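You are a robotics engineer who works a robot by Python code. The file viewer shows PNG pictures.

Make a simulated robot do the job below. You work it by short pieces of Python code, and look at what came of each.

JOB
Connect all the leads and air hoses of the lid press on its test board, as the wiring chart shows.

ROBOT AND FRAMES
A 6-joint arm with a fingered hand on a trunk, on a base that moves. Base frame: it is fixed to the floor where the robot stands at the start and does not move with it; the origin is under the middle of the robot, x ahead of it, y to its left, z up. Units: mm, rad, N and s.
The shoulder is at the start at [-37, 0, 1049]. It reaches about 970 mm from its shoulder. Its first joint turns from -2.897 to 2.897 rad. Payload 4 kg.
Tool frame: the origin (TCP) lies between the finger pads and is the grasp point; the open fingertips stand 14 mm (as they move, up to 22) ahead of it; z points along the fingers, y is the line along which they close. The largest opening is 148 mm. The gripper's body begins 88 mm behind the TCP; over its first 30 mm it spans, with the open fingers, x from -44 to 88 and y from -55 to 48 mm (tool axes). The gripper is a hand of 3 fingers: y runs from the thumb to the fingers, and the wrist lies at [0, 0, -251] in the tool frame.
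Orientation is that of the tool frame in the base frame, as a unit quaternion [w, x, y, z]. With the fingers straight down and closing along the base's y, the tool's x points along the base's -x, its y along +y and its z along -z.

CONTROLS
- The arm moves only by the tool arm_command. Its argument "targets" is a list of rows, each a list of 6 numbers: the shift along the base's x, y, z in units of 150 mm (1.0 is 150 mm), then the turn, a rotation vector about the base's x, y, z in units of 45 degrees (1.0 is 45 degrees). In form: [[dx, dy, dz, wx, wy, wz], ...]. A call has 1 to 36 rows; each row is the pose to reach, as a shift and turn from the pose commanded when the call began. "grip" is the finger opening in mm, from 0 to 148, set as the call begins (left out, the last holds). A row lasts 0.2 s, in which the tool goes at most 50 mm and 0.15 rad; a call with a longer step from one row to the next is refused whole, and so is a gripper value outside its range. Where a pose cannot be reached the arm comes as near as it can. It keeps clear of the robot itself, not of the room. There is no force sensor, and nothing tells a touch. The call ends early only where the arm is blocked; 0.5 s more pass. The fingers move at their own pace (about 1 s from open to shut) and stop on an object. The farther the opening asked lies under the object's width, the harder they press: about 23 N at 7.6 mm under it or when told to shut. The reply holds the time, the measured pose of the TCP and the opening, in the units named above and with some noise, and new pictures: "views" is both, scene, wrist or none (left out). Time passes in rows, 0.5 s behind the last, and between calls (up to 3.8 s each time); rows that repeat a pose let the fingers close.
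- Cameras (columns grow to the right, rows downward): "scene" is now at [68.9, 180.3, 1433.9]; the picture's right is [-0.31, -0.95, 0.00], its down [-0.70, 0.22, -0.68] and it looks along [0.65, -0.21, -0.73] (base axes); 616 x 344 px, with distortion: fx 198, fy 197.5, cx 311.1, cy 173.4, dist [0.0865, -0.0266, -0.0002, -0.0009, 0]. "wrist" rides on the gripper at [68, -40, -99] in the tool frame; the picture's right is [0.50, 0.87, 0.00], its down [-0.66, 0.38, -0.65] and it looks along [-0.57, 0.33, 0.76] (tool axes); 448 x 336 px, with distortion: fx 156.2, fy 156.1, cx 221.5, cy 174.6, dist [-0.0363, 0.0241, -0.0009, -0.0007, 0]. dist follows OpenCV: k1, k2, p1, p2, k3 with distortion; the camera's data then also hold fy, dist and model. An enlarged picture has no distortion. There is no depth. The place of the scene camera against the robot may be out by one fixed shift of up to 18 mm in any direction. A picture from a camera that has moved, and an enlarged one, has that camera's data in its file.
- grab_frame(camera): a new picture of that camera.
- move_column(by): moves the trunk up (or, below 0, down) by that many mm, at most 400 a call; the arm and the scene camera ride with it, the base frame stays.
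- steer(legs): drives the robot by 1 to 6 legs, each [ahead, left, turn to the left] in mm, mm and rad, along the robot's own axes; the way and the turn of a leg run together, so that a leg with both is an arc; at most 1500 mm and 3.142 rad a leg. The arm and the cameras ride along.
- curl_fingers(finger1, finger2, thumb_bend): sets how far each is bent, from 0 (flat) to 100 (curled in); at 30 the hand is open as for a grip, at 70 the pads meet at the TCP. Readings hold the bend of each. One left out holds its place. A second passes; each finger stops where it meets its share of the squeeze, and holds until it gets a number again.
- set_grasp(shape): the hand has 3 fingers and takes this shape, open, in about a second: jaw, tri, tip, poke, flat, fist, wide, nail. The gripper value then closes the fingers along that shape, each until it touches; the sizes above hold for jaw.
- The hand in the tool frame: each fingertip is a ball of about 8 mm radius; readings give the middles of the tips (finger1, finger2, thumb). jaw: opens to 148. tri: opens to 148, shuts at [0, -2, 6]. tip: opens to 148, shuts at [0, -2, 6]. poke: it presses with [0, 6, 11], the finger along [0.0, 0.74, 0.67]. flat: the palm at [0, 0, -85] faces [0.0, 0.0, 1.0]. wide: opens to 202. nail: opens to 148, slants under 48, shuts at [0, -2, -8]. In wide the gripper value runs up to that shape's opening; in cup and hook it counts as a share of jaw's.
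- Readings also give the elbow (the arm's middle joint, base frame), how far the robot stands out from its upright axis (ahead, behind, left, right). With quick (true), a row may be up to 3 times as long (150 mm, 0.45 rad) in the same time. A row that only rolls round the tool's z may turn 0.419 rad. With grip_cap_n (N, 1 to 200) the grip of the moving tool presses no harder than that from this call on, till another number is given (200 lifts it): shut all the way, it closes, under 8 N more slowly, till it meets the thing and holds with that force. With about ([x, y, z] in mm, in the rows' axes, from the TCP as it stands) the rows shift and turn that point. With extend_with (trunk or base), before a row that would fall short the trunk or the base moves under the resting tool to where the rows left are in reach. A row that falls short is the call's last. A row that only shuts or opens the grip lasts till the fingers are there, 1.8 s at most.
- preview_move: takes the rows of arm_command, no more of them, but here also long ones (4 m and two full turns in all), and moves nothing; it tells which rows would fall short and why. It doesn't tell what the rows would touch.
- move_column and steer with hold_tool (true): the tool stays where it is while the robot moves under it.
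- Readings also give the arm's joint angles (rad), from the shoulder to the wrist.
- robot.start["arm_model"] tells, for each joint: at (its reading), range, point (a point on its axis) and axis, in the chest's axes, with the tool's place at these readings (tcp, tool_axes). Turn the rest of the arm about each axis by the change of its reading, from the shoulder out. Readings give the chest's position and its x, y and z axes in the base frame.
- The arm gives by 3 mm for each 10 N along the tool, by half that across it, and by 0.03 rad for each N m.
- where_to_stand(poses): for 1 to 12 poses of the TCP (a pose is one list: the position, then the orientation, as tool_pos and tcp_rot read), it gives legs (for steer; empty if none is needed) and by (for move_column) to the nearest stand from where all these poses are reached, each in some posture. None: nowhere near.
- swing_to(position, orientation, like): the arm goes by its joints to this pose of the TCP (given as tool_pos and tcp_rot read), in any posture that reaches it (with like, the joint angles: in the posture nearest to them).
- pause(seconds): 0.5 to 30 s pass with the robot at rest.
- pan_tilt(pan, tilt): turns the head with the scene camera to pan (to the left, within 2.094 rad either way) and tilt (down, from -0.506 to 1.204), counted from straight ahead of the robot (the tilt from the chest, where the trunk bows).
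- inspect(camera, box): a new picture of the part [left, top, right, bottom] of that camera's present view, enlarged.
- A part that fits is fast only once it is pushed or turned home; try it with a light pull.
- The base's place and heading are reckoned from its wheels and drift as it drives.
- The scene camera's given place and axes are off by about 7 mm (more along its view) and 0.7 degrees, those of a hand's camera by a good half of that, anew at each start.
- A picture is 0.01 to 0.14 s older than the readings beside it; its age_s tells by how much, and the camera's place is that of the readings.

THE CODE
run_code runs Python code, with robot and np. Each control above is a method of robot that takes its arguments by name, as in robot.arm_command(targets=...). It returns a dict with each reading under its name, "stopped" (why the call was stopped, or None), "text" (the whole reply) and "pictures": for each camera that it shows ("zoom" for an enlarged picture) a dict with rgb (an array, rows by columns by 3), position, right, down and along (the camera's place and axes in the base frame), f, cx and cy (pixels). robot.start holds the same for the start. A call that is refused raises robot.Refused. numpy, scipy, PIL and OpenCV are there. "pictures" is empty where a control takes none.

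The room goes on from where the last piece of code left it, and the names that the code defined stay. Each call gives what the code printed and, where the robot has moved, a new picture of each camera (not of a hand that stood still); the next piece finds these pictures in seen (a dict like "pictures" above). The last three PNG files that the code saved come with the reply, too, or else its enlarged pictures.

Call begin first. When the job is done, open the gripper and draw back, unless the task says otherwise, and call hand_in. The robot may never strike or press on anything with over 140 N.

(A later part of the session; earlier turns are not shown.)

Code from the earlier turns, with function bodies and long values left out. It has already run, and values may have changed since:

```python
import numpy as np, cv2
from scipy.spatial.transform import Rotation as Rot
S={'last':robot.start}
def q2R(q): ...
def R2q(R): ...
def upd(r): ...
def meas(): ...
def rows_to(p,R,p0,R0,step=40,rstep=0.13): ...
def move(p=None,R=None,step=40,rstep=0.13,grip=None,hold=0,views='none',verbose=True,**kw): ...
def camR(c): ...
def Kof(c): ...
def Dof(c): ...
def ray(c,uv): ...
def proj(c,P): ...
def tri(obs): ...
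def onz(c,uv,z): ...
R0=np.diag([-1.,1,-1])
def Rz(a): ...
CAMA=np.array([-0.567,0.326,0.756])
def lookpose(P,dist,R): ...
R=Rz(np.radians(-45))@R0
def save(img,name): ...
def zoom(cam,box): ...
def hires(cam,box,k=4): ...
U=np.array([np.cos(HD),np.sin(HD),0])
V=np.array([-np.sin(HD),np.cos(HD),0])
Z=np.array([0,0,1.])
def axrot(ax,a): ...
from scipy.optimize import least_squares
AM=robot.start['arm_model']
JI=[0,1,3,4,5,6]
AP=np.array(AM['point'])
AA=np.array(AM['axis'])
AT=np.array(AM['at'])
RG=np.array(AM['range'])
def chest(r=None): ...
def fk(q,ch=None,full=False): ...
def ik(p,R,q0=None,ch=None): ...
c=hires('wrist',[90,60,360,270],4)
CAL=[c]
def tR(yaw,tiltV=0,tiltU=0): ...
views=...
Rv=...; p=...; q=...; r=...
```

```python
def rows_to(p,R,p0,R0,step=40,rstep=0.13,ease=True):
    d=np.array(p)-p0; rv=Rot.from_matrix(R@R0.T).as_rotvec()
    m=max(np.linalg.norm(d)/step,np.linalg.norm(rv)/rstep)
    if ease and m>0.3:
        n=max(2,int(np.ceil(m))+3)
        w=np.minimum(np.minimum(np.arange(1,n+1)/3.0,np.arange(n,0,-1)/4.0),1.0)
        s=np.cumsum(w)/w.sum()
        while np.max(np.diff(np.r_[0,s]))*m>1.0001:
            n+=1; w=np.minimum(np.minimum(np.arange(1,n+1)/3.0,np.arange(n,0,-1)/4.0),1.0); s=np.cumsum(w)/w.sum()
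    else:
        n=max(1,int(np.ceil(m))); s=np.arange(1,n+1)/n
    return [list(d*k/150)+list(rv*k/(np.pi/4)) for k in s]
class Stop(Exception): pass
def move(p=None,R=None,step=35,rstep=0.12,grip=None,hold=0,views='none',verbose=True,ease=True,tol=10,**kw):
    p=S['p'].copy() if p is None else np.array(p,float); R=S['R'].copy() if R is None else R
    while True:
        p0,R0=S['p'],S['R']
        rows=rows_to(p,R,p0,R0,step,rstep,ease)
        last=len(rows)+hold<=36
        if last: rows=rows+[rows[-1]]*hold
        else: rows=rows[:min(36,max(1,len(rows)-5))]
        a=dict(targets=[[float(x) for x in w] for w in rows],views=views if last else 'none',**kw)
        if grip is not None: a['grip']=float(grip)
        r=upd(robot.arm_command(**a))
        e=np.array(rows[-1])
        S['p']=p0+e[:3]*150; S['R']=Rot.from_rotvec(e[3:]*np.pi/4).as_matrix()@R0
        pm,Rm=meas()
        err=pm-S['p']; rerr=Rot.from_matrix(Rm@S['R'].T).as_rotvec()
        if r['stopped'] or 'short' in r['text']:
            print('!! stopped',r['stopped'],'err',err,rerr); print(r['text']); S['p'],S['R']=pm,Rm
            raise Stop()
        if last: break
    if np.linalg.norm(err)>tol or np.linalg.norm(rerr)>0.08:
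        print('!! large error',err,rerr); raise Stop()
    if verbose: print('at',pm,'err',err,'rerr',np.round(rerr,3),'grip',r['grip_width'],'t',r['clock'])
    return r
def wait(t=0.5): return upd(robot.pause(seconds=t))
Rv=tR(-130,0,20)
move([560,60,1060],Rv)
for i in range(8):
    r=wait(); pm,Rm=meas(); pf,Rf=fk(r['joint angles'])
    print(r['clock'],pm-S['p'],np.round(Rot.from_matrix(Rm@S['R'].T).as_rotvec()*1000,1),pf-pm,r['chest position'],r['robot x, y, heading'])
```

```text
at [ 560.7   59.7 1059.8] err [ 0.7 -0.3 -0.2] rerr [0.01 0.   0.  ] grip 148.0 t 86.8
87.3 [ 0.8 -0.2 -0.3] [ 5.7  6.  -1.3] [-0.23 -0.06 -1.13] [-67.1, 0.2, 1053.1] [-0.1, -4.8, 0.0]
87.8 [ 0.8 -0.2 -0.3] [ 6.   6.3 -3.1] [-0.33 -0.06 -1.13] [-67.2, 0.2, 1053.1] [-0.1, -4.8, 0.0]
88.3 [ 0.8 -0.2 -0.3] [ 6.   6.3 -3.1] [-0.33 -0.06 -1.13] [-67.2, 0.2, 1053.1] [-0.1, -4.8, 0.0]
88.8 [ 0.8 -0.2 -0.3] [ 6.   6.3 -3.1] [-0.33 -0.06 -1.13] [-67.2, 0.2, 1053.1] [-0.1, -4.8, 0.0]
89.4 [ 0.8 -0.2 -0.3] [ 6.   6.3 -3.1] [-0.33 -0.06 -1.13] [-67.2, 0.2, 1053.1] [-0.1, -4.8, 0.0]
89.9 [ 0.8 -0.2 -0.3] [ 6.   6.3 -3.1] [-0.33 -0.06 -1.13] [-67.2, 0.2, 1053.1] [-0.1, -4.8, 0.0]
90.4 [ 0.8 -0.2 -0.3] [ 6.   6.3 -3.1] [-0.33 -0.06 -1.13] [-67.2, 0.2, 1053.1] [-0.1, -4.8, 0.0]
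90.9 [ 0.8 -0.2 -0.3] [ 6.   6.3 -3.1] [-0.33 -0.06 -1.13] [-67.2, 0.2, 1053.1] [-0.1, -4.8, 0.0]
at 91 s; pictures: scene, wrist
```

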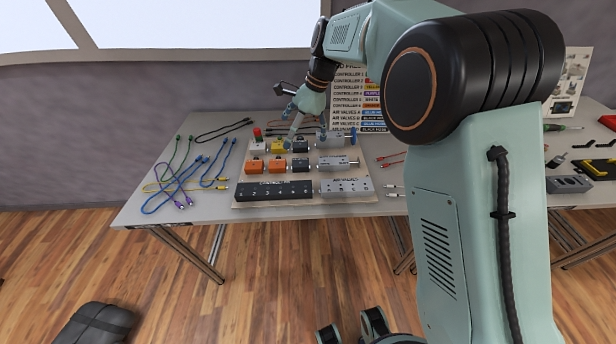

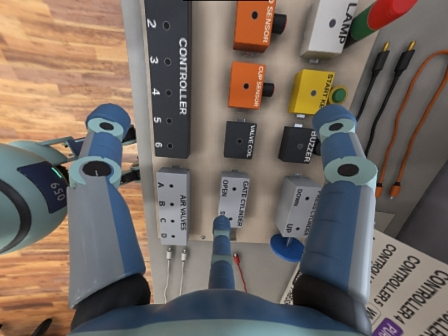

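```python
views=[([560,-40,905],280,tR(-130,0,20)),([600,150,905],280,tR(-130,0,20)),([620,130,905],290,tR(-215,-20)),([570,-60,905],290,tR(-215,-20)),([540,-110,905],280,tR(-45,12)),([560,10,905],290,tR(-45,18)),([590,160,905],280,tR(-45,12)),([590,140,905],280,tR(40,0,-20)),([560,-20,905],280,tR(40,0,-20))]
q=None; CAL=[]
for P,d,Rv in views:
    p=lookpose(P,d,Rv); q,e,m=ik(p,Rv,q)
    assert e<1e-3 and m>0.05 and p[2]>1015,(p,q,e,m)
    r=move(p,Rv); wait(0.8)
    CAL.append(hires('wrist',[90,60,360,270],4))
    c=CAL[-1]; print('   mount',c['tR'].T@(c['position']-c['tp']), np.round(Rot.from_matrix(c['tR'].T@camR(c)).as_rotvec(),4)*1000)
save(CAL[5]['rgb'],'a.png');save(CAL[6]['rgb'],'b.png')
```

```text
at [ 569.1   18.4 1045.2] err [ 1.56 -0.79 -1.24] rerr [ 0.01  0.01 -0.  ] grip 148.0 t 92.2
   mount [ 67.7  -39.07 -99.56] [-645.5 -372.6 1000.3]
at [ 606.5  207.5 1044.5] err [-1.04 -1.69 -1.94] rerr [ 0.01  0.01 -0.  ] grip 148.0 t 95.2
   mount [ 69.43 -38.95 -98.19] [-649.1 -372.5  997.8]
at [ 685.3  130.8 1055. ] err [ 1.14 -0.83 -0.37] rerr [ 0. -0.  0.] grip 148.0 t 99.7
   mount [ 69.51 -38.13 -99.83] [-647.6 -373.2 1001.7]
at [ 636.6  -58.1 1053. ] err [ 2.44  0.27 -2.37] rerr [ 0. -0.  0.] grip 148.0 t 102.7
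   mount [  69.09  -39.1  -100.25] [-643.7 -370.9 1002.9]
at [ 466.3  -89.4 1035.6] err [ 1.9  -0.71 -1.29] rerr [-0.    0.01  0.  ] grip 148.0 t 109.4
   mount [ 68.54 -38.8  -99.58] [-644.5 -372.  1002.3]
at [ 496.1   27.4 1053.8] err [ 1.7  -1.27  0.21] rerr [-0.  0.  0.] grip 148.0 t 111.9
   mount [ 69.04 -38.95 -99.58] [-643.4 -371.2 1000.4]
at [ 515.2  179.4 1037.9] err [ 0.8  -1.91  1.01] rerr [-0.01  0.01  0.  ] grip 148.0 t 114.7
   mount [ 67.92 -39.58 -98.17] [-645.9 -374.6  998.4]
at [ 565.9   84.6 1046. ] err [ 0.95 -1.07 -0.37] rerr [-0.01 -0.    0.  ] grip 148.0 t 119.2
   mount [ 68.55 -40.98 -98.67] [-644.  -372.2 1001.9]
at [ 536.1  -74.2 1046.1] err [ 1.15  0.13 -0.27] rerr [-0.  0.  0.] grip 148.0 t 121.8
   mount [  68.73  -40.83 -100.15] [-643.7 -370.2 1000.9]
at 123 s; pictures: scene, wrist, a.png, b.png
```

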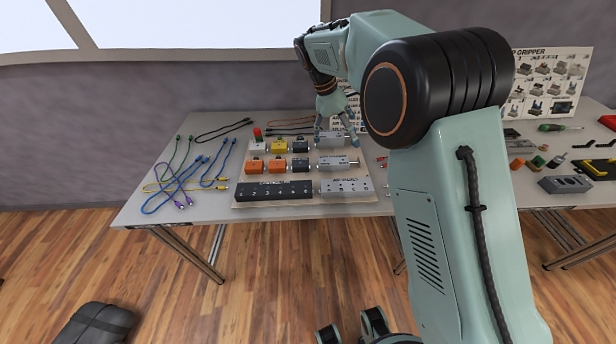

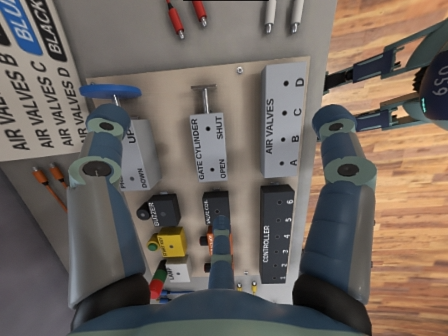

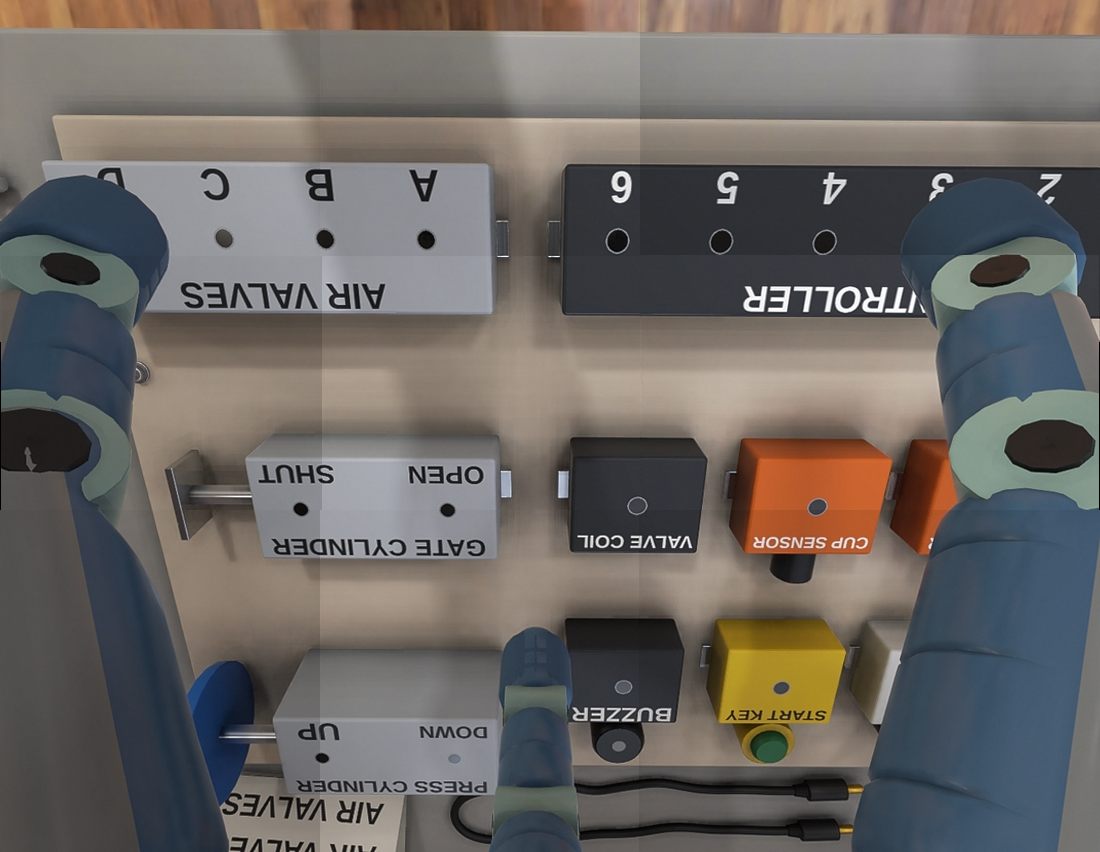

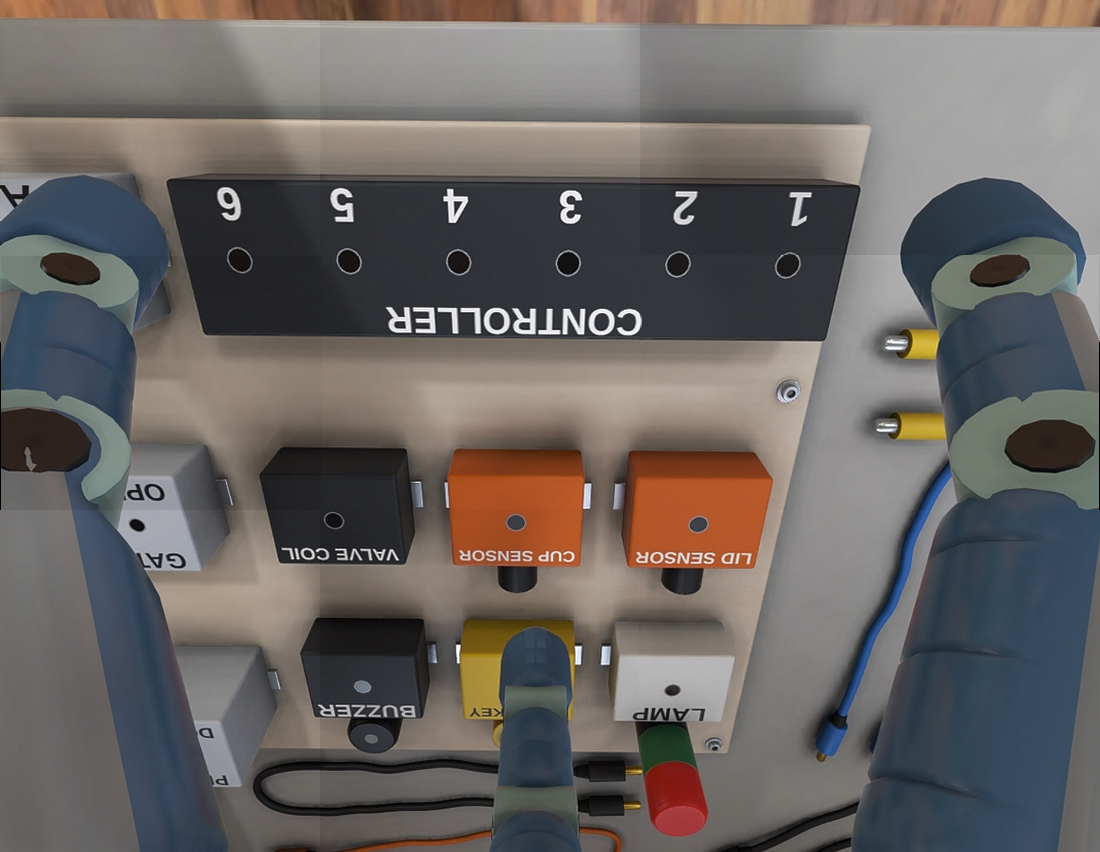

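```python
from scipy import ndimage as ndi
ini={'C':(5,(224,238)),'B':(5,(325,239)),'A':(5,(426,239)),'c6':(5,(617,240)),'c5':(5,(721,241)),'c4':(5,(824,241)),'shut':(5,(301,509)),'open':(5,(447,510)),'coil':(5,(637,505)),'cup':(5,(817,506)),'up':(5,(322,758)),'down':(5,(454,759)),'buzz':(5,(623,687)),'key':(5,(781,687)),'c3':(6,(568,263)),'c2':(6,(678,264)),'c1':(6,(787,265)),'lid':(6,(698,524)),'lamp':(6,(672,689))}
print(tri([(CAL[5],(617,240)),(CAL[6],(239,260))]),tri([(CAL[5],(637,505)),(CAL[6],(333,520))]),tri([(CAL[5],(623,687)),(CAL[6],(362,686))]),tri([(CAL[5],(447,510)),(CAL[6],(137,525))]))
def rectify(c,P,half=12,res=0.1,ex=None,ey=None):
    n=int(2*half/res)+1; g=np.linspace(-half,half,n)
    ex=-V if ex is None else ex; ey=-U if ey is None else ey
    X=np.array(P)[None,None,:]+g[None,:,None]*ex+g[:,None,None]*ey
    Xc=(X-c['position'])@camR(c)
    mx=(c['f']*Xc[...,0]/Xc[...,2]+c['cx']).astype(np.float32); my=(c['f']*Xc[...,1]/Xc[...,2]+c['cy']).astype(np.float32)
    return cv2.remap(c['rgb'],mx,my,cv2.INTER_CUBIC)
```

```text
(array([475.93,  68.21, 899.  ]), [0.36, 0.36]) (array([600.22,  52.62, 894.59]), [0.25, 0.25]) (array([711.47,  22.45, 894.23]), [0.06, 0.06]) (array([576.48, -38.05, 899.6 ]), [0.24, 0.24])
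at 123 s; pictures: none, as the robot has not moved
```

```python
zz={k:899 for k in ini}; zz.update(coil=894.5,cup=894.5,lid=894.5,buzz=894.5,key=894.5,lamp=894.5,up=908,down=908)
SK={k:onz(CAL[i],uv,zz[k]) for k,(i,uv) in ini.items()}
SK['D']=2*SK['C']-SK['B']
def findcirc(c,P,half=13,res=0.15,rr=(2.8,5.2),srch=7):
    im=rectify(c,P,half,res).astype(np.float32); n=im.shape[0]; c0=(n-1)/2
    g=cv2.GaussianBlur(im,(0,0),1.5)
    gx=cv2.Sobel(g,cv2.CV_32F,1,0)/8; gy=cv2.Sobel(g,cv2.CV_32F,0,1)/8
    best=(-1,)
    for r in np.arange(rr[0],rr[1],0.15):
        rp=r/res; k=int(rp)+3; yy,xx=np.mgrid[-k:k+1,-k:k+1]; d=np.hypot(xx,yy)+1e-6
        w=np.exp(-(d-rp)**2/1.5); w/=w.sum()
        sc=cv2.filter2D(gx,-1,(w*xx/d).astype(np.float32))+cv2.filter2D(gy,-1,(w*yy/d).astype(np.float32))
        sc=np.linalg.norm(sc,axis=2); s=int(srch/res); a=int(c0)-s; sub=sc[a:a+2*s+1,a:a+2*s+1]
        j,i=np.unravel_index(sub.argmax(),sub.shape)
        if sub[j,i]>best[0]: best=(sub[j,i],i+a,j+a,rp)
    sc,x,y,rp=best; th=np.linspace(0,2*np.pi,72,endpoint=False)
    gray=g.mean(2)
    for it in range(2):
        rs=np.arange(rp-4,rp+4.01,0.25)
        prof=np.array([ndi.map_coordinates(gray,[y+np.outer(np.sin(th),rs),x+np.outer(np.cos(th),rs)],order=1)])[0]
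        d=np.gradient(prof,axis=1); sg=np.sign(d[:,12:21].mean()); re=rs[(d*sg).argmax(1)]
        s=least_squares(lambda v:v[0]+v[1]*np.cos(th)+v[2]*np.sin(th)-re,[rp,0,0],loss='soft_l1',f_scale=0.5)
        rp=s.x[0];x+=s.x[1];y+=s.x[2]
    Pn=np.array(P)+(x-c0)*res*(-V)+(y-c0)*res*(-U)
    return Pn,rp*res,sc,np.sqrt(np.mean(s.fun**2))*res,im,(x,y,rp)
def corr(c,X):
    c=dict(c); Rc=camR(c); c['position']=np.array(c['position'])+Rc@X[:3]; Rn=Rc@Rot.from_rotvec(X[3:6]/1000).as_matrix()
    c['right'],c['down'],c['along']=Rn.T; return c
def detect(X):
    obs=[];tiles=[]
    for i,c in enumerate(CAL):
        cc=corr(c,X);row=[]
        for k,P in SK.items():
            uv=proj(cc,P);h,w=c['rgb'].shape[:2];t=np.zeros((60,60,3),np.uint8)
            if 25<uv[0]<w-25 and 25<uv[1]<h-25:
                Pn,r,sc,rms,im,(x,y,rp)=findcirc(cc,P)
                ok=rms<0.12 and sc>1.5
                im=im.astype(np.uint8).copy();cv2.circle(im,(int(x),int(y)),int(rp+6),(0,255,0) if ok else (255,0,0),2)
                t=cv2.resize(im,(60,60),interpolation=cv2.INTER_AREA)
                if ok: obs.append((i,k,proj(cc,Pn),r))
            row.append(t)
        tiles.append(np.hstack(row))
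    return obs,np.vstack(tiles)
X=np.zeros(6); obs,T=detect(X); save(T,'a.png'); print(len(obs),list(SK))
```

```text
103 ['C', 'B', 'A', 'c6', 'c5', 'c4', 'shut', 'open', 'coil', 'cup', 'up', 'down', 'buzz', 'key', 'c3', 'c2', 'c1', 'lid', 'lamp', 'D']
at 123 s; pictures: a.png
```

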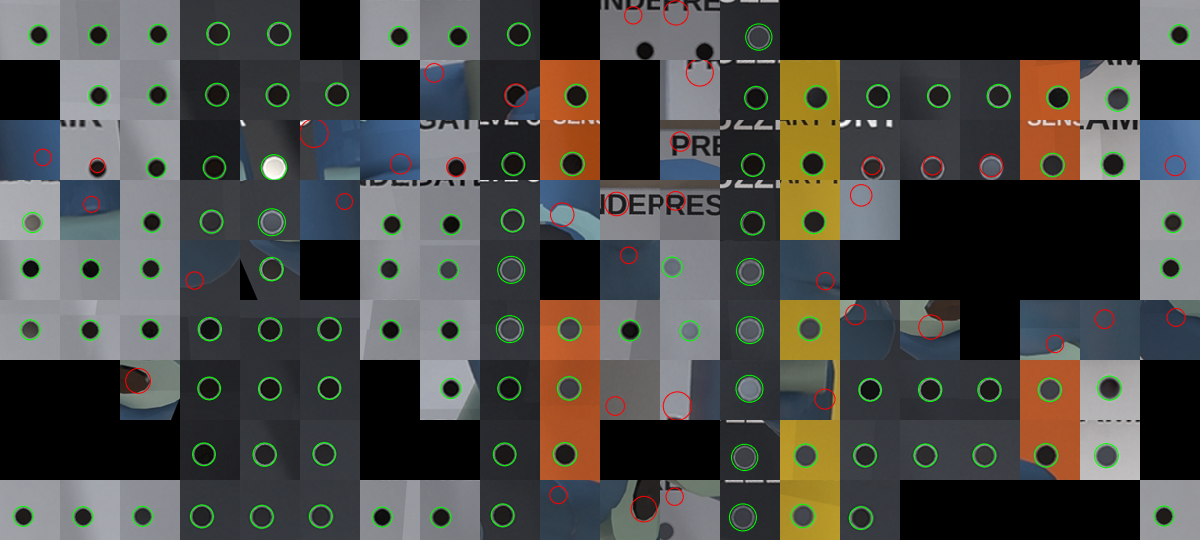

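```python
def ba(obs,X):
    ks=list(SK); x0=np.r_[X,np.concatenate([SK[k] for k in ks])]
    def f(x):
        cs=[corr(c,x[:6]) for c in CAL]; out=[]
        for i,k,uv,_ in obs:
            c=cs[i];j=6+3*ks.index(k);Xc=(x[j:j+3]-c['position'])@camR(c)
            out+=[c['f']*Xc[0]/Xc[2]+c['cx']-uv[0],c['f']*Xc[1]/Xc[2]+c['cy']-uv[1]]
        return np.r_[out,(x[6:]-x0[6:])*0.002]
    s=least_squares(f,x0,loss='soft_l1',f_scale=1.0)
    for n,k in enumerate(ks): SK[k]=s.x[6+3*n:9+3*n]
    res=s.fun[:2*len(obs)].reshape(-1,2)
    cov=np.linalg.inv(s.jac.T@s.jac)*np.mean(res**2)
    return s.x[:6],res,np.sqrt(np.diag(cov))
for it in range(3):
    X,res,sd=ba(obs,X); print(X,np.sqrt((res**2).mean()),sd[:9],len(obs))
    if it==0: SK['up'][2]=SK['down'][2]; SK['up']=onz(corr(CAL[5],X),(322,758),SK['down'][2])
    if it<2: obs,T=detect(X)
for i in range(len(CAL)): print(i,res[[o[0]==i for o in obs]].mean(0),res[[o[0]==i for o in obs]].std(0))
for k,P in SK.items(): print(k,P,'uv',round(P@U,1),round(P@V,1),sum(o[1]==k for o in obs),np.round(np.median([o[3] for o in obs if o[1]==k]),2))
save(T,'a.png')
```

```text
[-0.19 -1.66 -1.71  3.22 -0.07 -0.12] 0.7910051872069265 [0.33 0.51 0.92 0.98 1.04 0.63 0.24 0.22 1.1 ] 103
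[-0.06 -1.43 -1.41  4.25 -0.47 -0.32] 0.8479679665040964 [0.33 0.53 0.97 1.03 1.02 0.67 0.26 0.23 1.18] 113
[-0.05 -1.43 -1.4   4.26 -0.49 -0.32] 0.8480954502451825 [0.33 0.53 0.97 1.03 1.02 0.67 0.26 0.24 1.18] 113
0 [-0.18 -0.83] [0.45 0.52]
1 [0.37 0.28] [0.61 0.51]
2 [-0.24 -1.5 ] [0.55 0.8 ]
3 [0.21 0.83] [0.18 0.29]
4 [0.24 0.43] [0.35 0.68]
5 [-0.26  0.51] [0.32 0.32]
6 [-0.75 -0.16] [0.26 0.29]
7 [1.42 0.91] [0.38 0.43]
8 [-0.35 -0.78] [0.44 0.47]
C [430.61 -88.2  899.53] uv 438.8 25.5 5 3.48
B [441.53 -47.9  900.47] uv 439.0 67.2 5 3.48
A [452.42  -7.72 899.53] uv 439.2 108.9 7 3.47
c6 [473.19  68.63 899.35] uv 439.6 188.0 8 4.17
c5 [484.27 109.86 899.13] uv 439.8 230.7 9 4.21
c4 [495.52 151.37 899.55] uv 439.9 273.7 5 4.18
shut [ 554.45 -106.29  900.22] uv 563.1 39.8 5 3.49
open [573.14 -37.34 900.61] uv 563.5 111.3 8 3.47
coil [597.54  52.79 894.34] uv 563.9 204.6 8 4.19
cup [620.64 139.43 894.72] uv 563.9 294.3 5 4.19
up [ 688.91 -143.12  921.7 ] uv 702.6 38.8 3 3.49
down [707.57 -73.67 921.97] uv 702.7 110.7 5 3.47
buzz [707.86  22.91 894.31] uv 678.2 204.1 9 4.95
key [731.25 109.48 894.34] uv 678.5 293.8 6 4.29
c3 [506.68 192.47 899.85] uv 440.2 316.3 5 4.14
c2 [517.82 233.64 900.03] uv 440.3 358.9 4 4.16
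c1 [528.91 274.7  900.3 ] uv 440.5 401.4 4 4.19
lid [643.88 225.76 894.91] uv 564.2 383.7 4 4.2
lamp [754.42 195.98 894.1 ] uv 678.7 383.3 4 4.41
D [ 419.85 -128.49  899.68] uv 438.8 -16.2 4 3.48
at 123 s; pictures: a.png
```

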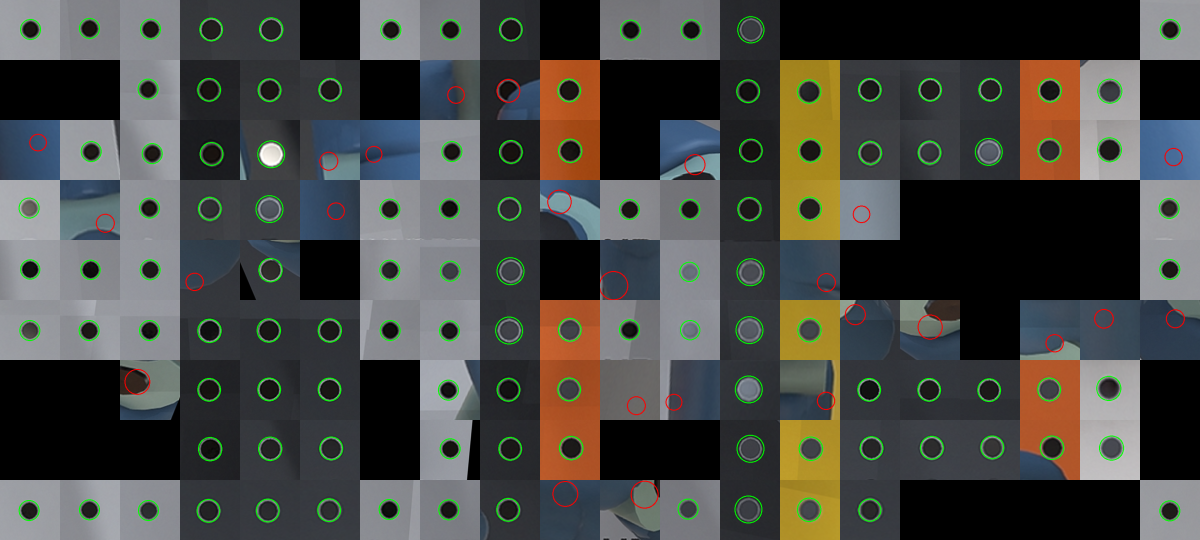

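```python
XC=X.copy()
Rs=axrot([0,1,0],np.radians(-25))@R0
p=np.array([440,180,1230.]); print(ik(p,Rs))
move([500,0,1150])
move(p,Rs,grip=15,hold=4); wait(0.8)
r=upd(robot.pan_tilt(pan=0,tilt=0.5)); sc=r['pictures']['scene']; print(r['fingertips'])
pm,Rm=meas(); uv=proj(sc,pm-Rm[:,2]*50); print(uv)
H1=hires('scene',[uv[0]-75,uv[1]-60,uv[0]+75,uv[1]+50],6); save(H1['rgb'],'a.png')
W1=hires('wrist',[110,100,340,260],4); save(W1['rgb'],'b.png')
```

```text
(array([-0.55, -0.08,  0.  ,  1.49, -0.33,  1.21, -0.99]), np.float64(1.1850187579201295e-15), np.float64(0.7988781296443119))
at [ 500.1   -1.2 1150. ] err [ 0.1 -1.2  0. ] rerr [-0. -0.  0.] grip 148.0 t 124.4
at [ 439.7  177.7 1227.7] err [-0.3 -2.3 -2.3] rerr [-0.  0. -0.] grip 14.6 t 127.7
[[12.8, 6.8, 6.5], [-13.3, 7.9, 6.0], [1.1, -15.6, 6.3]]
[327.89 180.35]
at 130 s; pictures: scene, wrist, a.png, b.png
```

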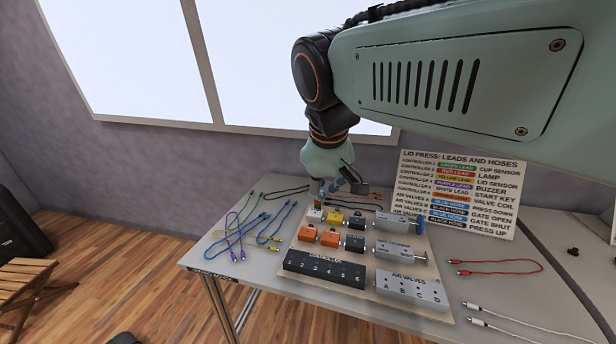

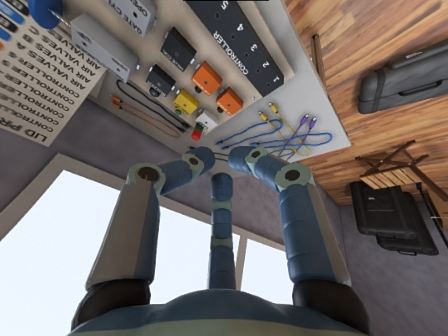

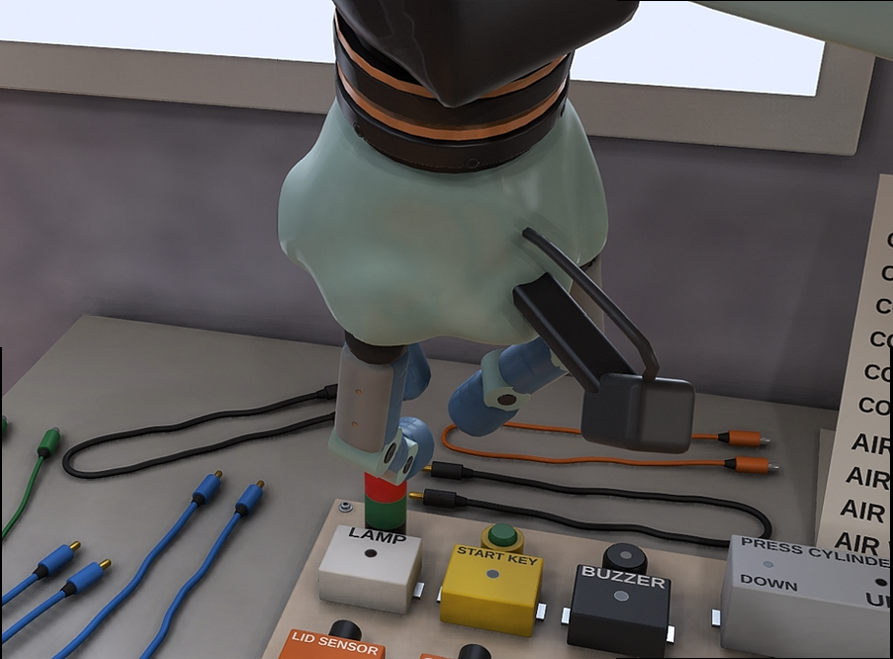

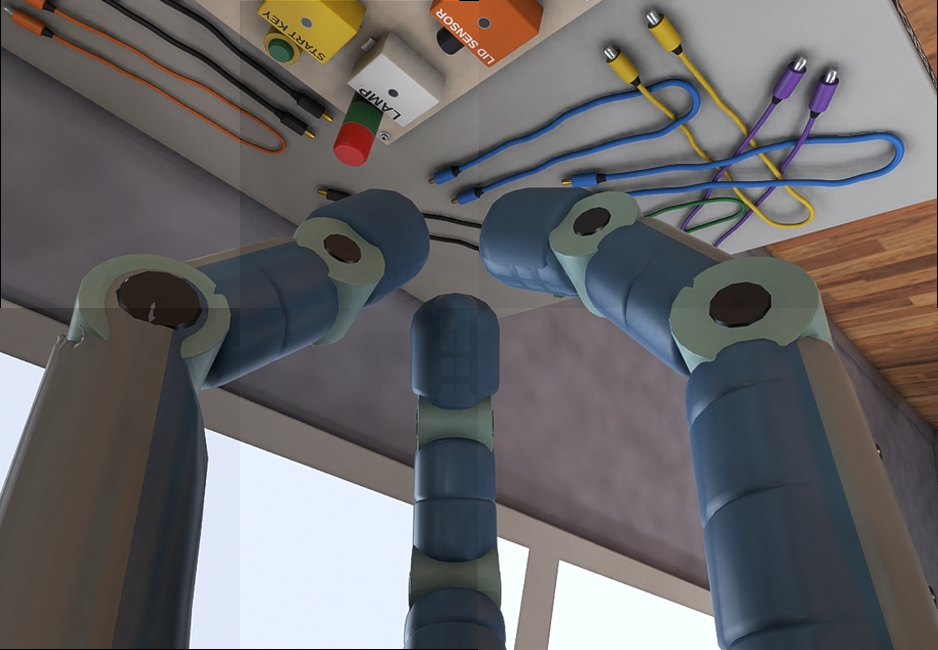

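```python
def Rfrom(z,y):
    z=np.array(z,float);z/=np.linalg.norm(z);y=np.array(y,float);y-=z*(y@z);y/=np.linalg.norm(y);return np.array([np.cross(y,z),y,z]).T
p=np.array([400,230,1200.])
Rs=Rfrom([0,1,0],[0.57,0,0.82]); print(Rs, ik(p,Rs))
def checkpath(p,R,n=10,q=None,p0=None,R0_=None):
    p0=S['p'] if p0 is None else p0;R0_=S['R'] if R0_ is None else R0_;rv=Rot.from_matrix(R@R0_.T).as_rotvec();worst=9;emax=0;jump=0
    q=np.array(S['last']['joint angles']) if q is None else q
    for s in np.linspace(0,1,n+1)[1:]:
        qn,e,m=ik(p0+(np.array(p)-p0)*s,Rot.from_rotvec(rv*s).as_matrix()@R0_,q);worst=min(worst,m);emax=max(emax,e);jump=max(jump,np.abs(qn-q).max());q=qn
    return q,round(emax,4),round(worst,2),round(jump,2)
print(checkpath(p,Rs))
```

```text
[[-0.82  0.57  0.  ]
 [ 0.    0.    1.  ]
 [ 0.57  0.82  0.  ]] (array([ 0.05,  0.13,  0.  ,  1.96,  1.55,  1.62, -1.66]), np.float64(1.1723546023174773e-15), np.float64(0.39156038380911506))
(array([ 0.05,  0.13,  0.  ,  1.96,  1.55,  1.62, -1.66]), np.float64(0.0), np.float64(0.39), np.float64(0.23))
at 130 s; pictures: none, as the robot has not moved
```

```python
move(p,Rs); r=wait(0.8)
sc=robot.grab_frame(camera='scene')['pictures']['scene']
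pm,Rm=meas(); uv=proj(sc,pm-Rm[:,2]*50); print(uv,r['fingertips'])
H1=hires('scene',[uv[0]-60,uv[1]-50,uv[0]+60,uv[1]+50],6); save(H1['rgb'],'a.png')
upd(robot.set_grasp(shape='nail')); move(grip=40,hold=3); r=move(grip=15,hold=4); print(r['fingertips'])
H2=hires('scene',[uv[0]-60,uv[1]-50,uv[0]+60,uv[1]+50],6); save(H2['rgb'],'b.png')
W2=hires('wrist',[110,100,340,260],4); save(W2['rgb'],'c.png')
```

```text
at [ 400.6  229.5 1199.4] err [ 0.6 -0.5 -0.6] rerr [-0.01  0.    0.01] grip 14.7 t 133.8
[326.39 216.05] [[13.1, 7.9, 6.0], [-13.3, 7.9, 6.0], [1.1, -15.6, 6.3]]
at [ 400.6  229.4 1199.4] err [ 0.6 -0.6 -0.6] rerr [-0.01 -0.    0.01] grip 39.7 t 139.1
at [ 400.6  229.4 1199.4] err [ 0.6 -0.6 -0.6] rerr [-0.01 -0.    0.01] grip 15.0 t 141.1
[[13.7, 7.6, -8.4], [-13.4, 8.4, -7.9], [-0.6, -15.8, -7.6]]
at 141 s; pictures: scene, wrist, a.png, b.png, c.png
```

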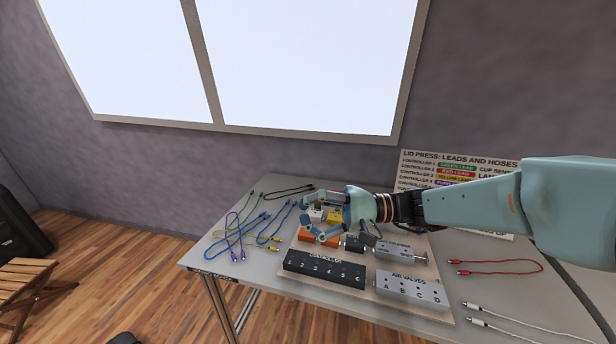

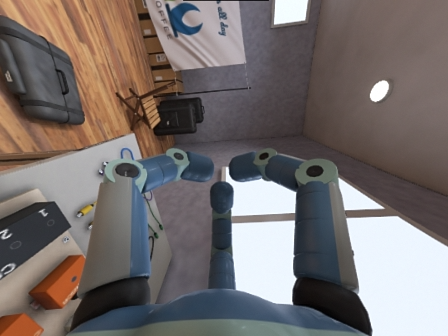

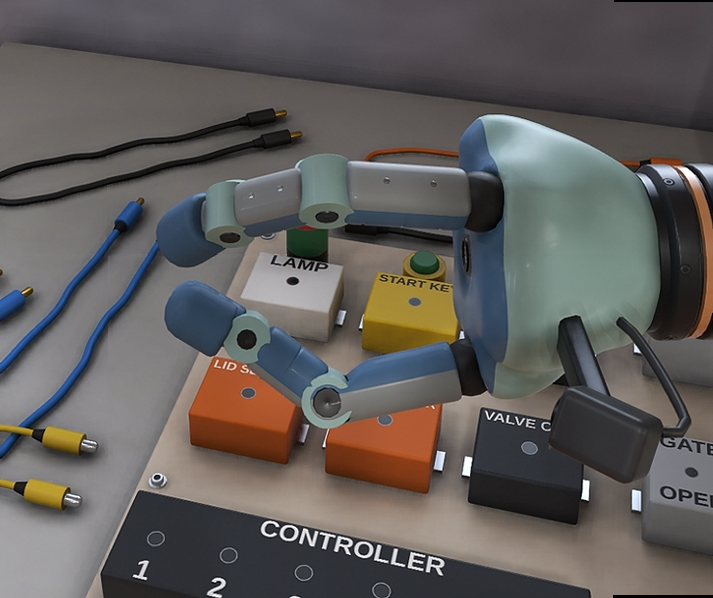

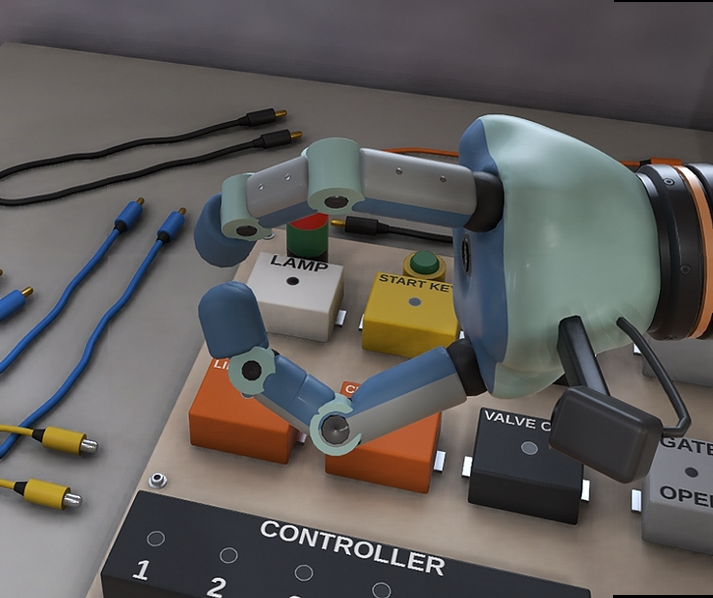

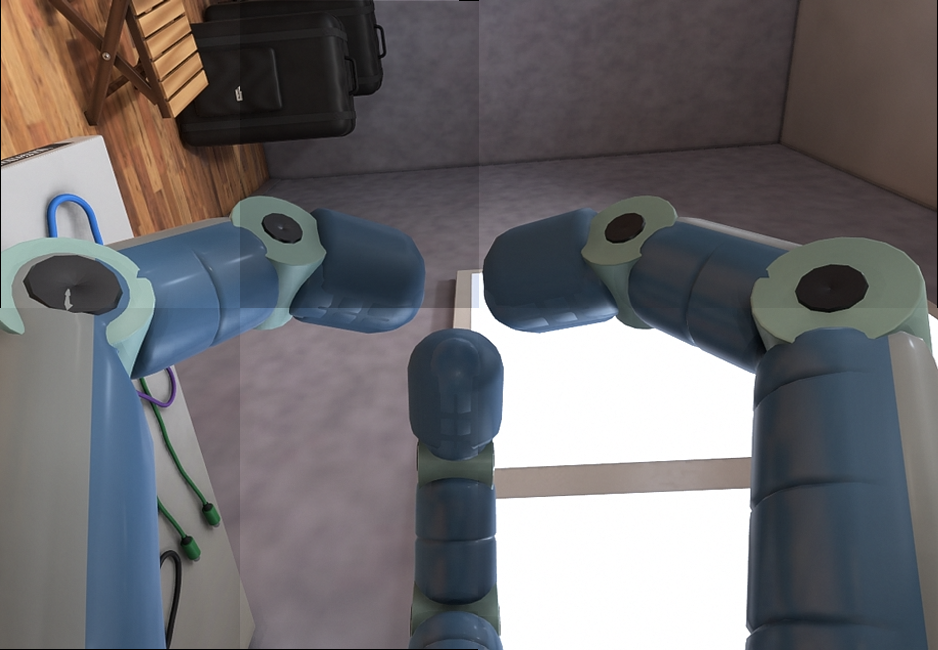

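```python
upd(robot.set_grasp(shape='jaw'))
RP=Rz(np.radians(-45))@R0
print(checkpath([300,-300,1150],RP))
move([300,-300,1150],RP,grip=60)
r=upd(robot.pan_tilt(pan=-0.2,tilt=0.85)); wait(0.5)
SV=hires('scene',[150,90,520,240],4); save(SV['rgb'],'a.png'); print(SV['rgb'].shape)
```

```text
(array([ 0.84,  0.05,  0.  ,  1.53,  0.13,  1.44, -1.63]), np.float64(0.0), np.float64(0.27), np.float64(0.17))
at [ 299.7 -299.9 1149.1] err [-0.3  0.1 -0.9] rerr [-0.    0.01  0.  ] grip 60.1 t 146.5
(594, 1432, 3)
at 148 s; pictures: scene, wrist, a.png
```

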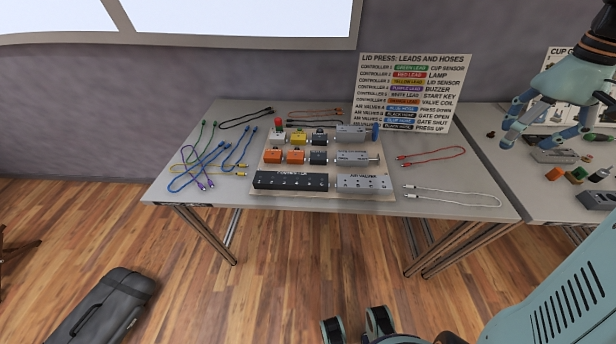

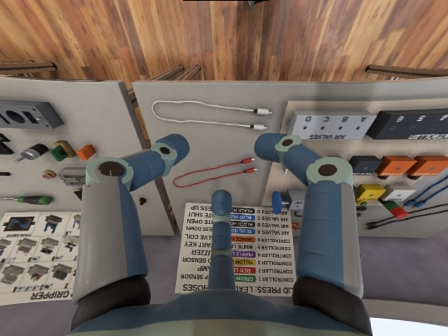

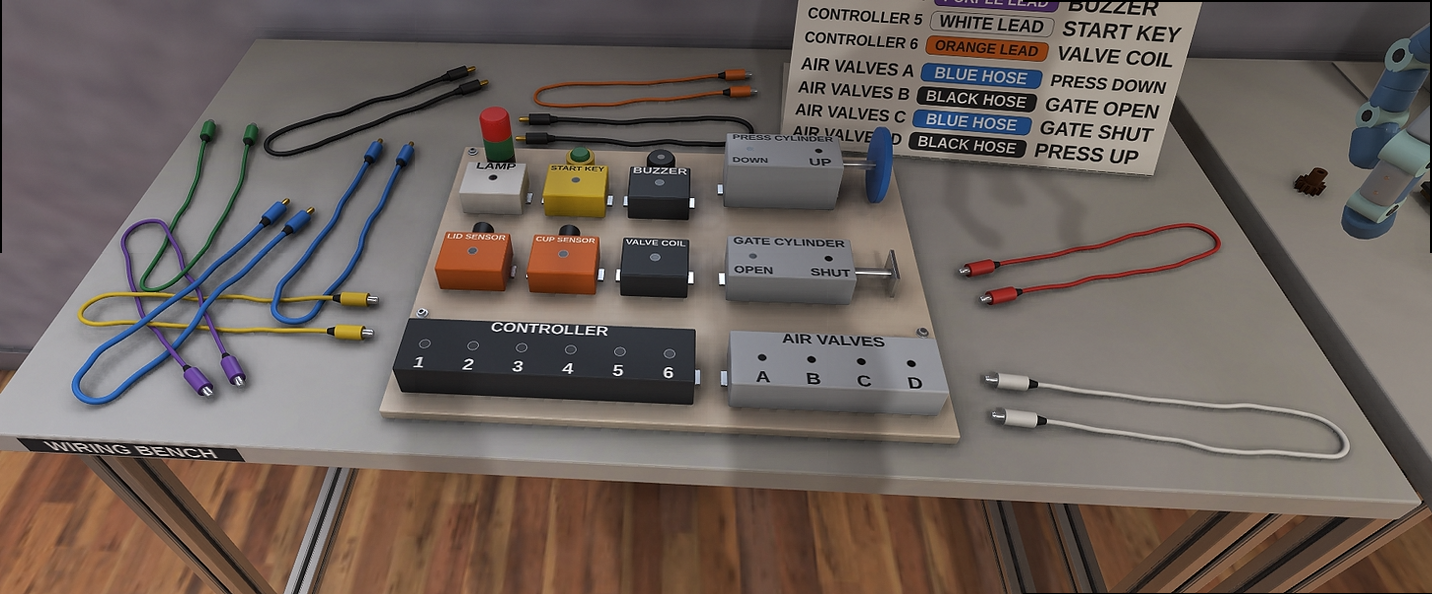

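```python
pts=dict(c1=(425,343.5),c2=(473,345.5),c3=(521.5,347.5),c4=(570.5,349.5),c5=(620,351.5),c6=(669.5,353.5),A=(762,357),B=(811.5,359),C=(861,361.5),D=(911,363.5),lid=(473,250.5),cup=(564,254),coil=(655,257),open=(753,255.5),shut=(828.5,258.5),lamp=(492.5,177.5),key=(575.5,180),buzz=(659.5,182.5),up=(818.5,150.5))
f=lambda x: np.r_[np.concatenate([proj(corr(SV,x),SK[k])-uv for k,uv in pts.items()]),x[:3]*0.03]
s=least_squares(f,np.zeros(6)); XS=s.x; print(XS,np.abs(s.fun).max())
for it in range(1):
    for k in pts:
        Pn,r_,sc_,rms,_,_=findcirc(corr(SV,XS),SK[k],srch=3)
        if rms<0.25: pts[k]=proj(corr(SV,XS),Pn)
    s=least_squares(f,XS,loss='soft_l1',f_scale=0.5); XS=s.x; print(XS,np.abs(s.fun).max(),s.fun.std())
SVc=corr(SV,XS)
# table edge corner / board corner heights
print('board corner L',tri([(SVc,(381,411)),(corr(CAL[6],XC),(870,126))]))
print('board corner R',tri([(SVc,(960,437)),(corr(CAL[5],XC),(53,116))]))
print('yellow pin',tri([(SVc,(379,300)),(corr(CAL[6],XC),(876,426))]))
print('yellow pin',tri([(SVc,(374,334)),(corr(CAL[6],XC),(883,344))]))
def uvz(P): return np.array([P@U,P@V,P[2]])
def W(u,v,z): return u*U+v*V+z*Z
def ortho(c,z,ur=(330,1050),vr=(-450,830),res=1.0,grid=100):
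    us=np.arange(ur[1],ur[0],-res);vs=np.arange(vr[1],vr[0],-res)
    Xw=us[:,None,None]*U+vs[None,:,None]*V+z*Z
    Xc=(Xw-c['position'])@camR(c); zc=np.maximum(Xc[...,2],1e-3)
    im=cv2.remap(c['rgb'],(c['f']*Xc[...,0]/zc+c['cx']).astype(np.float32),(c['f']*Xc[...,1]/zc+c['cy']).astype(np.float32),cv2.INTER_CUBIC)
    if grid:
        ov=im.copy()
        for u in np.arange(np.ceil(ur[0]/grid)*grid,ur[1],grid):
            y=int((ur[1]-u)/res);cv2.line(ov,(0,y),(im.shape[1],y),(0,255,255),1);cv2.putText(im,str(int(u)),(2,y-2),0,0.45,(255,255,0),1);cv2.putText(ov,str(int(u)),(2,y-2),0,0.45,(255,255,0),1)
        for v in np.arange(np.ceil(vr[0]/grid)*grid,vr[1],grid):
            x=int((vr[1]-v)/res);cv2.line(ov,(x,0),(x,im.shape[0]),(0,255,255),1);cv2.putText(im,str(int(v)),(x+2,12),0,0.45,(255,255,0),1);cv2.putText(ov,str(int(v)),(x+2,12),0,0.45,(255,255,0),1)
        im=cv2.addWeighted(im,0.75,ov,0.25,0)
    return im
save(ortho(SVc,860),'a.png')
```

```text
[ 10.07   9.67  -5.21  -6.32 -11.45   9.21] 0.8077755362726293
[  9.93   9.66  -4.76  -6.73 -10.75   8.71] 0.5899870804899479 0.21067154254041406
board corner L (array([491.87, 321.97, 863.36]), [0.94, 0.94])
board corner R (array([ 362.27, -155.7 ,  863.37]), [0.54, 0.54])
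yellow pin (array([630.97, 324.75, 860.41]), [1.17, 1.17])
yellow pin (array([589.12, 329.83, 857.54]), [0.86, 0.86])
at 148 s; pictures: a.png
```

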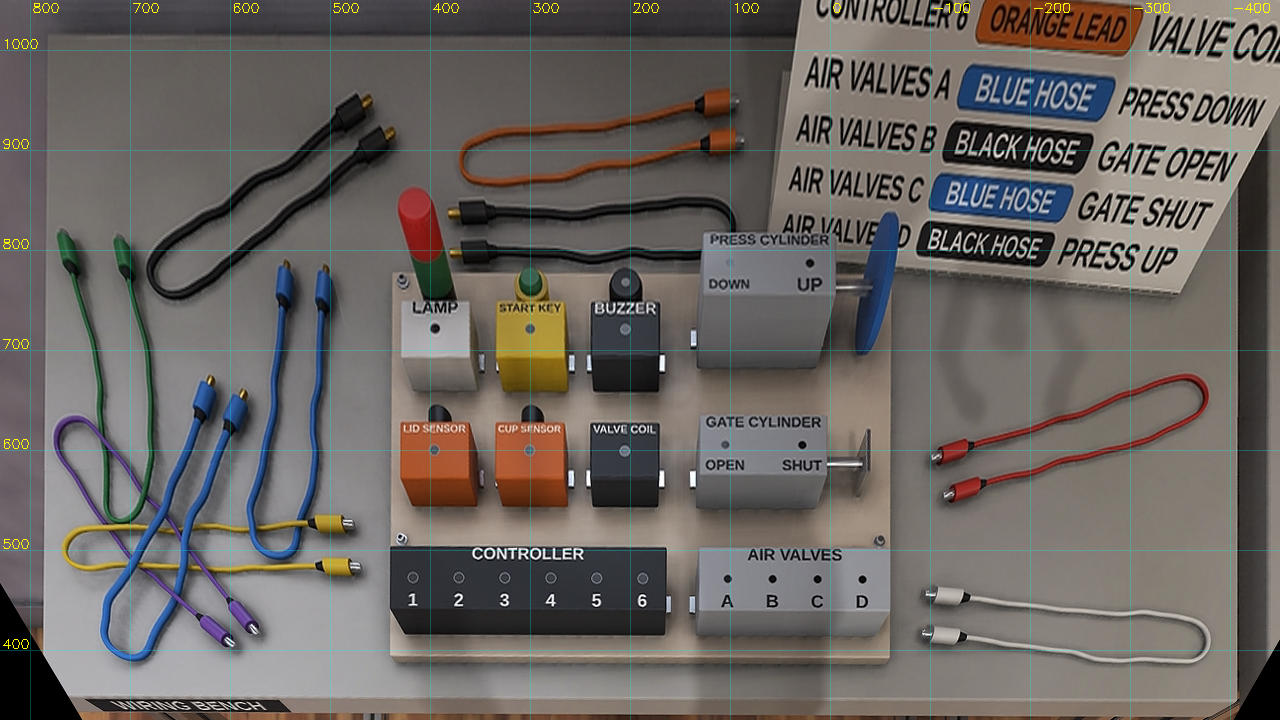

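```python
def wshot(P,half=45,k=6,hy=None):
    c0=corr(robot.grab_frame(camera='wrist')['pictures']['wrist'],XC); uv=proj(c0,P); hy=hy or half*0.75
    return corr(hires('wrist',[uv[0]-half,uv[1]-hy,uv[0]+half,uv[1]+hy],k),XC)
def sshot(P,half=50,k=6,hy=None):
    c0=corr(robot.grab_frame(camera='scene')['pictures']['scene'],XS); uv=proj(c0,P); hy=hy or half*0.55
    return corr(hires('scene',[uv[0]-half,uv[1]-hy,uv[0]+half,uv[1]+hy],k),XS)
Pw=W(435,-112,859)
WV=[]
for Rv in [tR(-45,12),tR(-45,-8),tR(40,0,-12)]:
    p=lookpose(Pw,215,Rv); print(uvz(p),checkpath(p,Rv), min((p+Rv@np.array(t))[2] for t in [[71,41,6],[-71,41,6],[0,-82,6]]))
```

```text
[ 387.83 -111.    933.99] (array([ 0.5 ,  0.29,  0.  ,  1.81,  0.04,  1.09, -1.31]), np.float64(0.0), np.float64(0.6), np.float64(0.05)) 911.0700533781554
[ 365.03 -111.    913.33] (array([ 0.57,  0.09,  0.  ,  2.19,  0.25,  0.58, -1.54]), np.float64(0.0), np.float64(0.37), np.float64(0.09)) 901.6654997124947
[ 428.62 -158.85  933.92] (array([ 0.5 ,  0.26,  0.  ,  1.86, -0.16,  0.83, -2.65]), np.float64(0.0), np.float64(0.35), np.float64(0.11)) 911.0704202585073
at 148 s; pictures: none, as the robot has not moved
```

```python
move(W(390,-150,1060),tR(-45,12),grip=120)
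for Rv,d in [(tR(-45,12),235),(tR(40,0,-12),235),(tR(-130,0,5),250)]:
    p=lookpose(Pw,d,Rv); print(uvz(p),checkpath(p,Rv))
    move(p+[0,0,40],Rv); move(p); wait(0.6)
    WV.append(wshot(Pw,35,6,28))
    move(p+[0,0,40])
save(np.hstack([c['rgb'][:330,:420] for c in WV]),'a.png'); print([c['rgb'].shape for c in WV])
```

```text
at [ 339.1 -246.3 1060. ] err [ 0.77 -1.08  0.  ] rerr [-0.    0.01  0.  ] grip 117.0 t 150.1
[ 378.18 -110.95  951.49] (array([ 0.51,  0.24,  0.  ,  1.83,  0.04,  1.12, -1.32]), np.float64(0.0), np.float64(0.62), np.float64(0.04))
at [ 336.1 -204.3  990.6] err [-0.85  0.14 -0.89] rerr [-0.    0.01  0.  ] grip 117.0 t 151.7
at [ 336.1 -204.8  950.8] err [-0.85 -0.36 -0.69] rerr [-0.    0.01  0.  ] grip 117.0 t 153.2
at [ 337.9 -204.   991. ] err [ 0.95  0.44 -0.49] rerr [-0.    0.01  0.  ] grip 117.0 t 155.0
[ 427.43 -168.45  951.42] (array([ 0.52,  0.24,  0.  ,  1.83, -0.15,  0.87, -2.69]), np.float64(0.0), np.float64(0.32), np.float64(0.16))
at [ 369.  -273.4  991.2] err [-0.76 -0.73 -0.22] rerr [-0.01  0.    0.  ] grip 117.0 t 158.5
at [ 369.4 -273.   950.8] err [-0.36 -0.33 -0.62] rerr [-0.01  0.    0.  ] grip 117.0 t 159.8
at [ 369.4 -274.5  991.6] err [-0.36 -1.83  0.18] rerr [-0.01  0.    0.  ] grip 117.0 t 161.8
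[428.71 -35.77 956.01] (array([0.39, 0.2 , 0.  , 1.85, 0.19, 0.94, 0.2 ]), np.float64(0.0), np.float64(0.61), np.float64(0.31))
at [ 404.7 -146.4  996.1] err [-0.4  -1.62  0.09] rerr [0.   0.01 0.  ] grip 117.0 t 167.6
at [ 405.8 -146.2  954.6] err [ 0.7  -1.42 -1.41] rerr [0.   0.01 0.01] grip 117.0 t 169.1
at [ 406.  -144.6  995.9] err [ 0.9   0.18 -0.11] rerr [0.   0.01 0.  ] grip 117.0 t 170.9
[(337, 454, 3), (337, 454, 3), (337, 454, 3)]
at 171 s; pictures: scene, wrist, a.png
```

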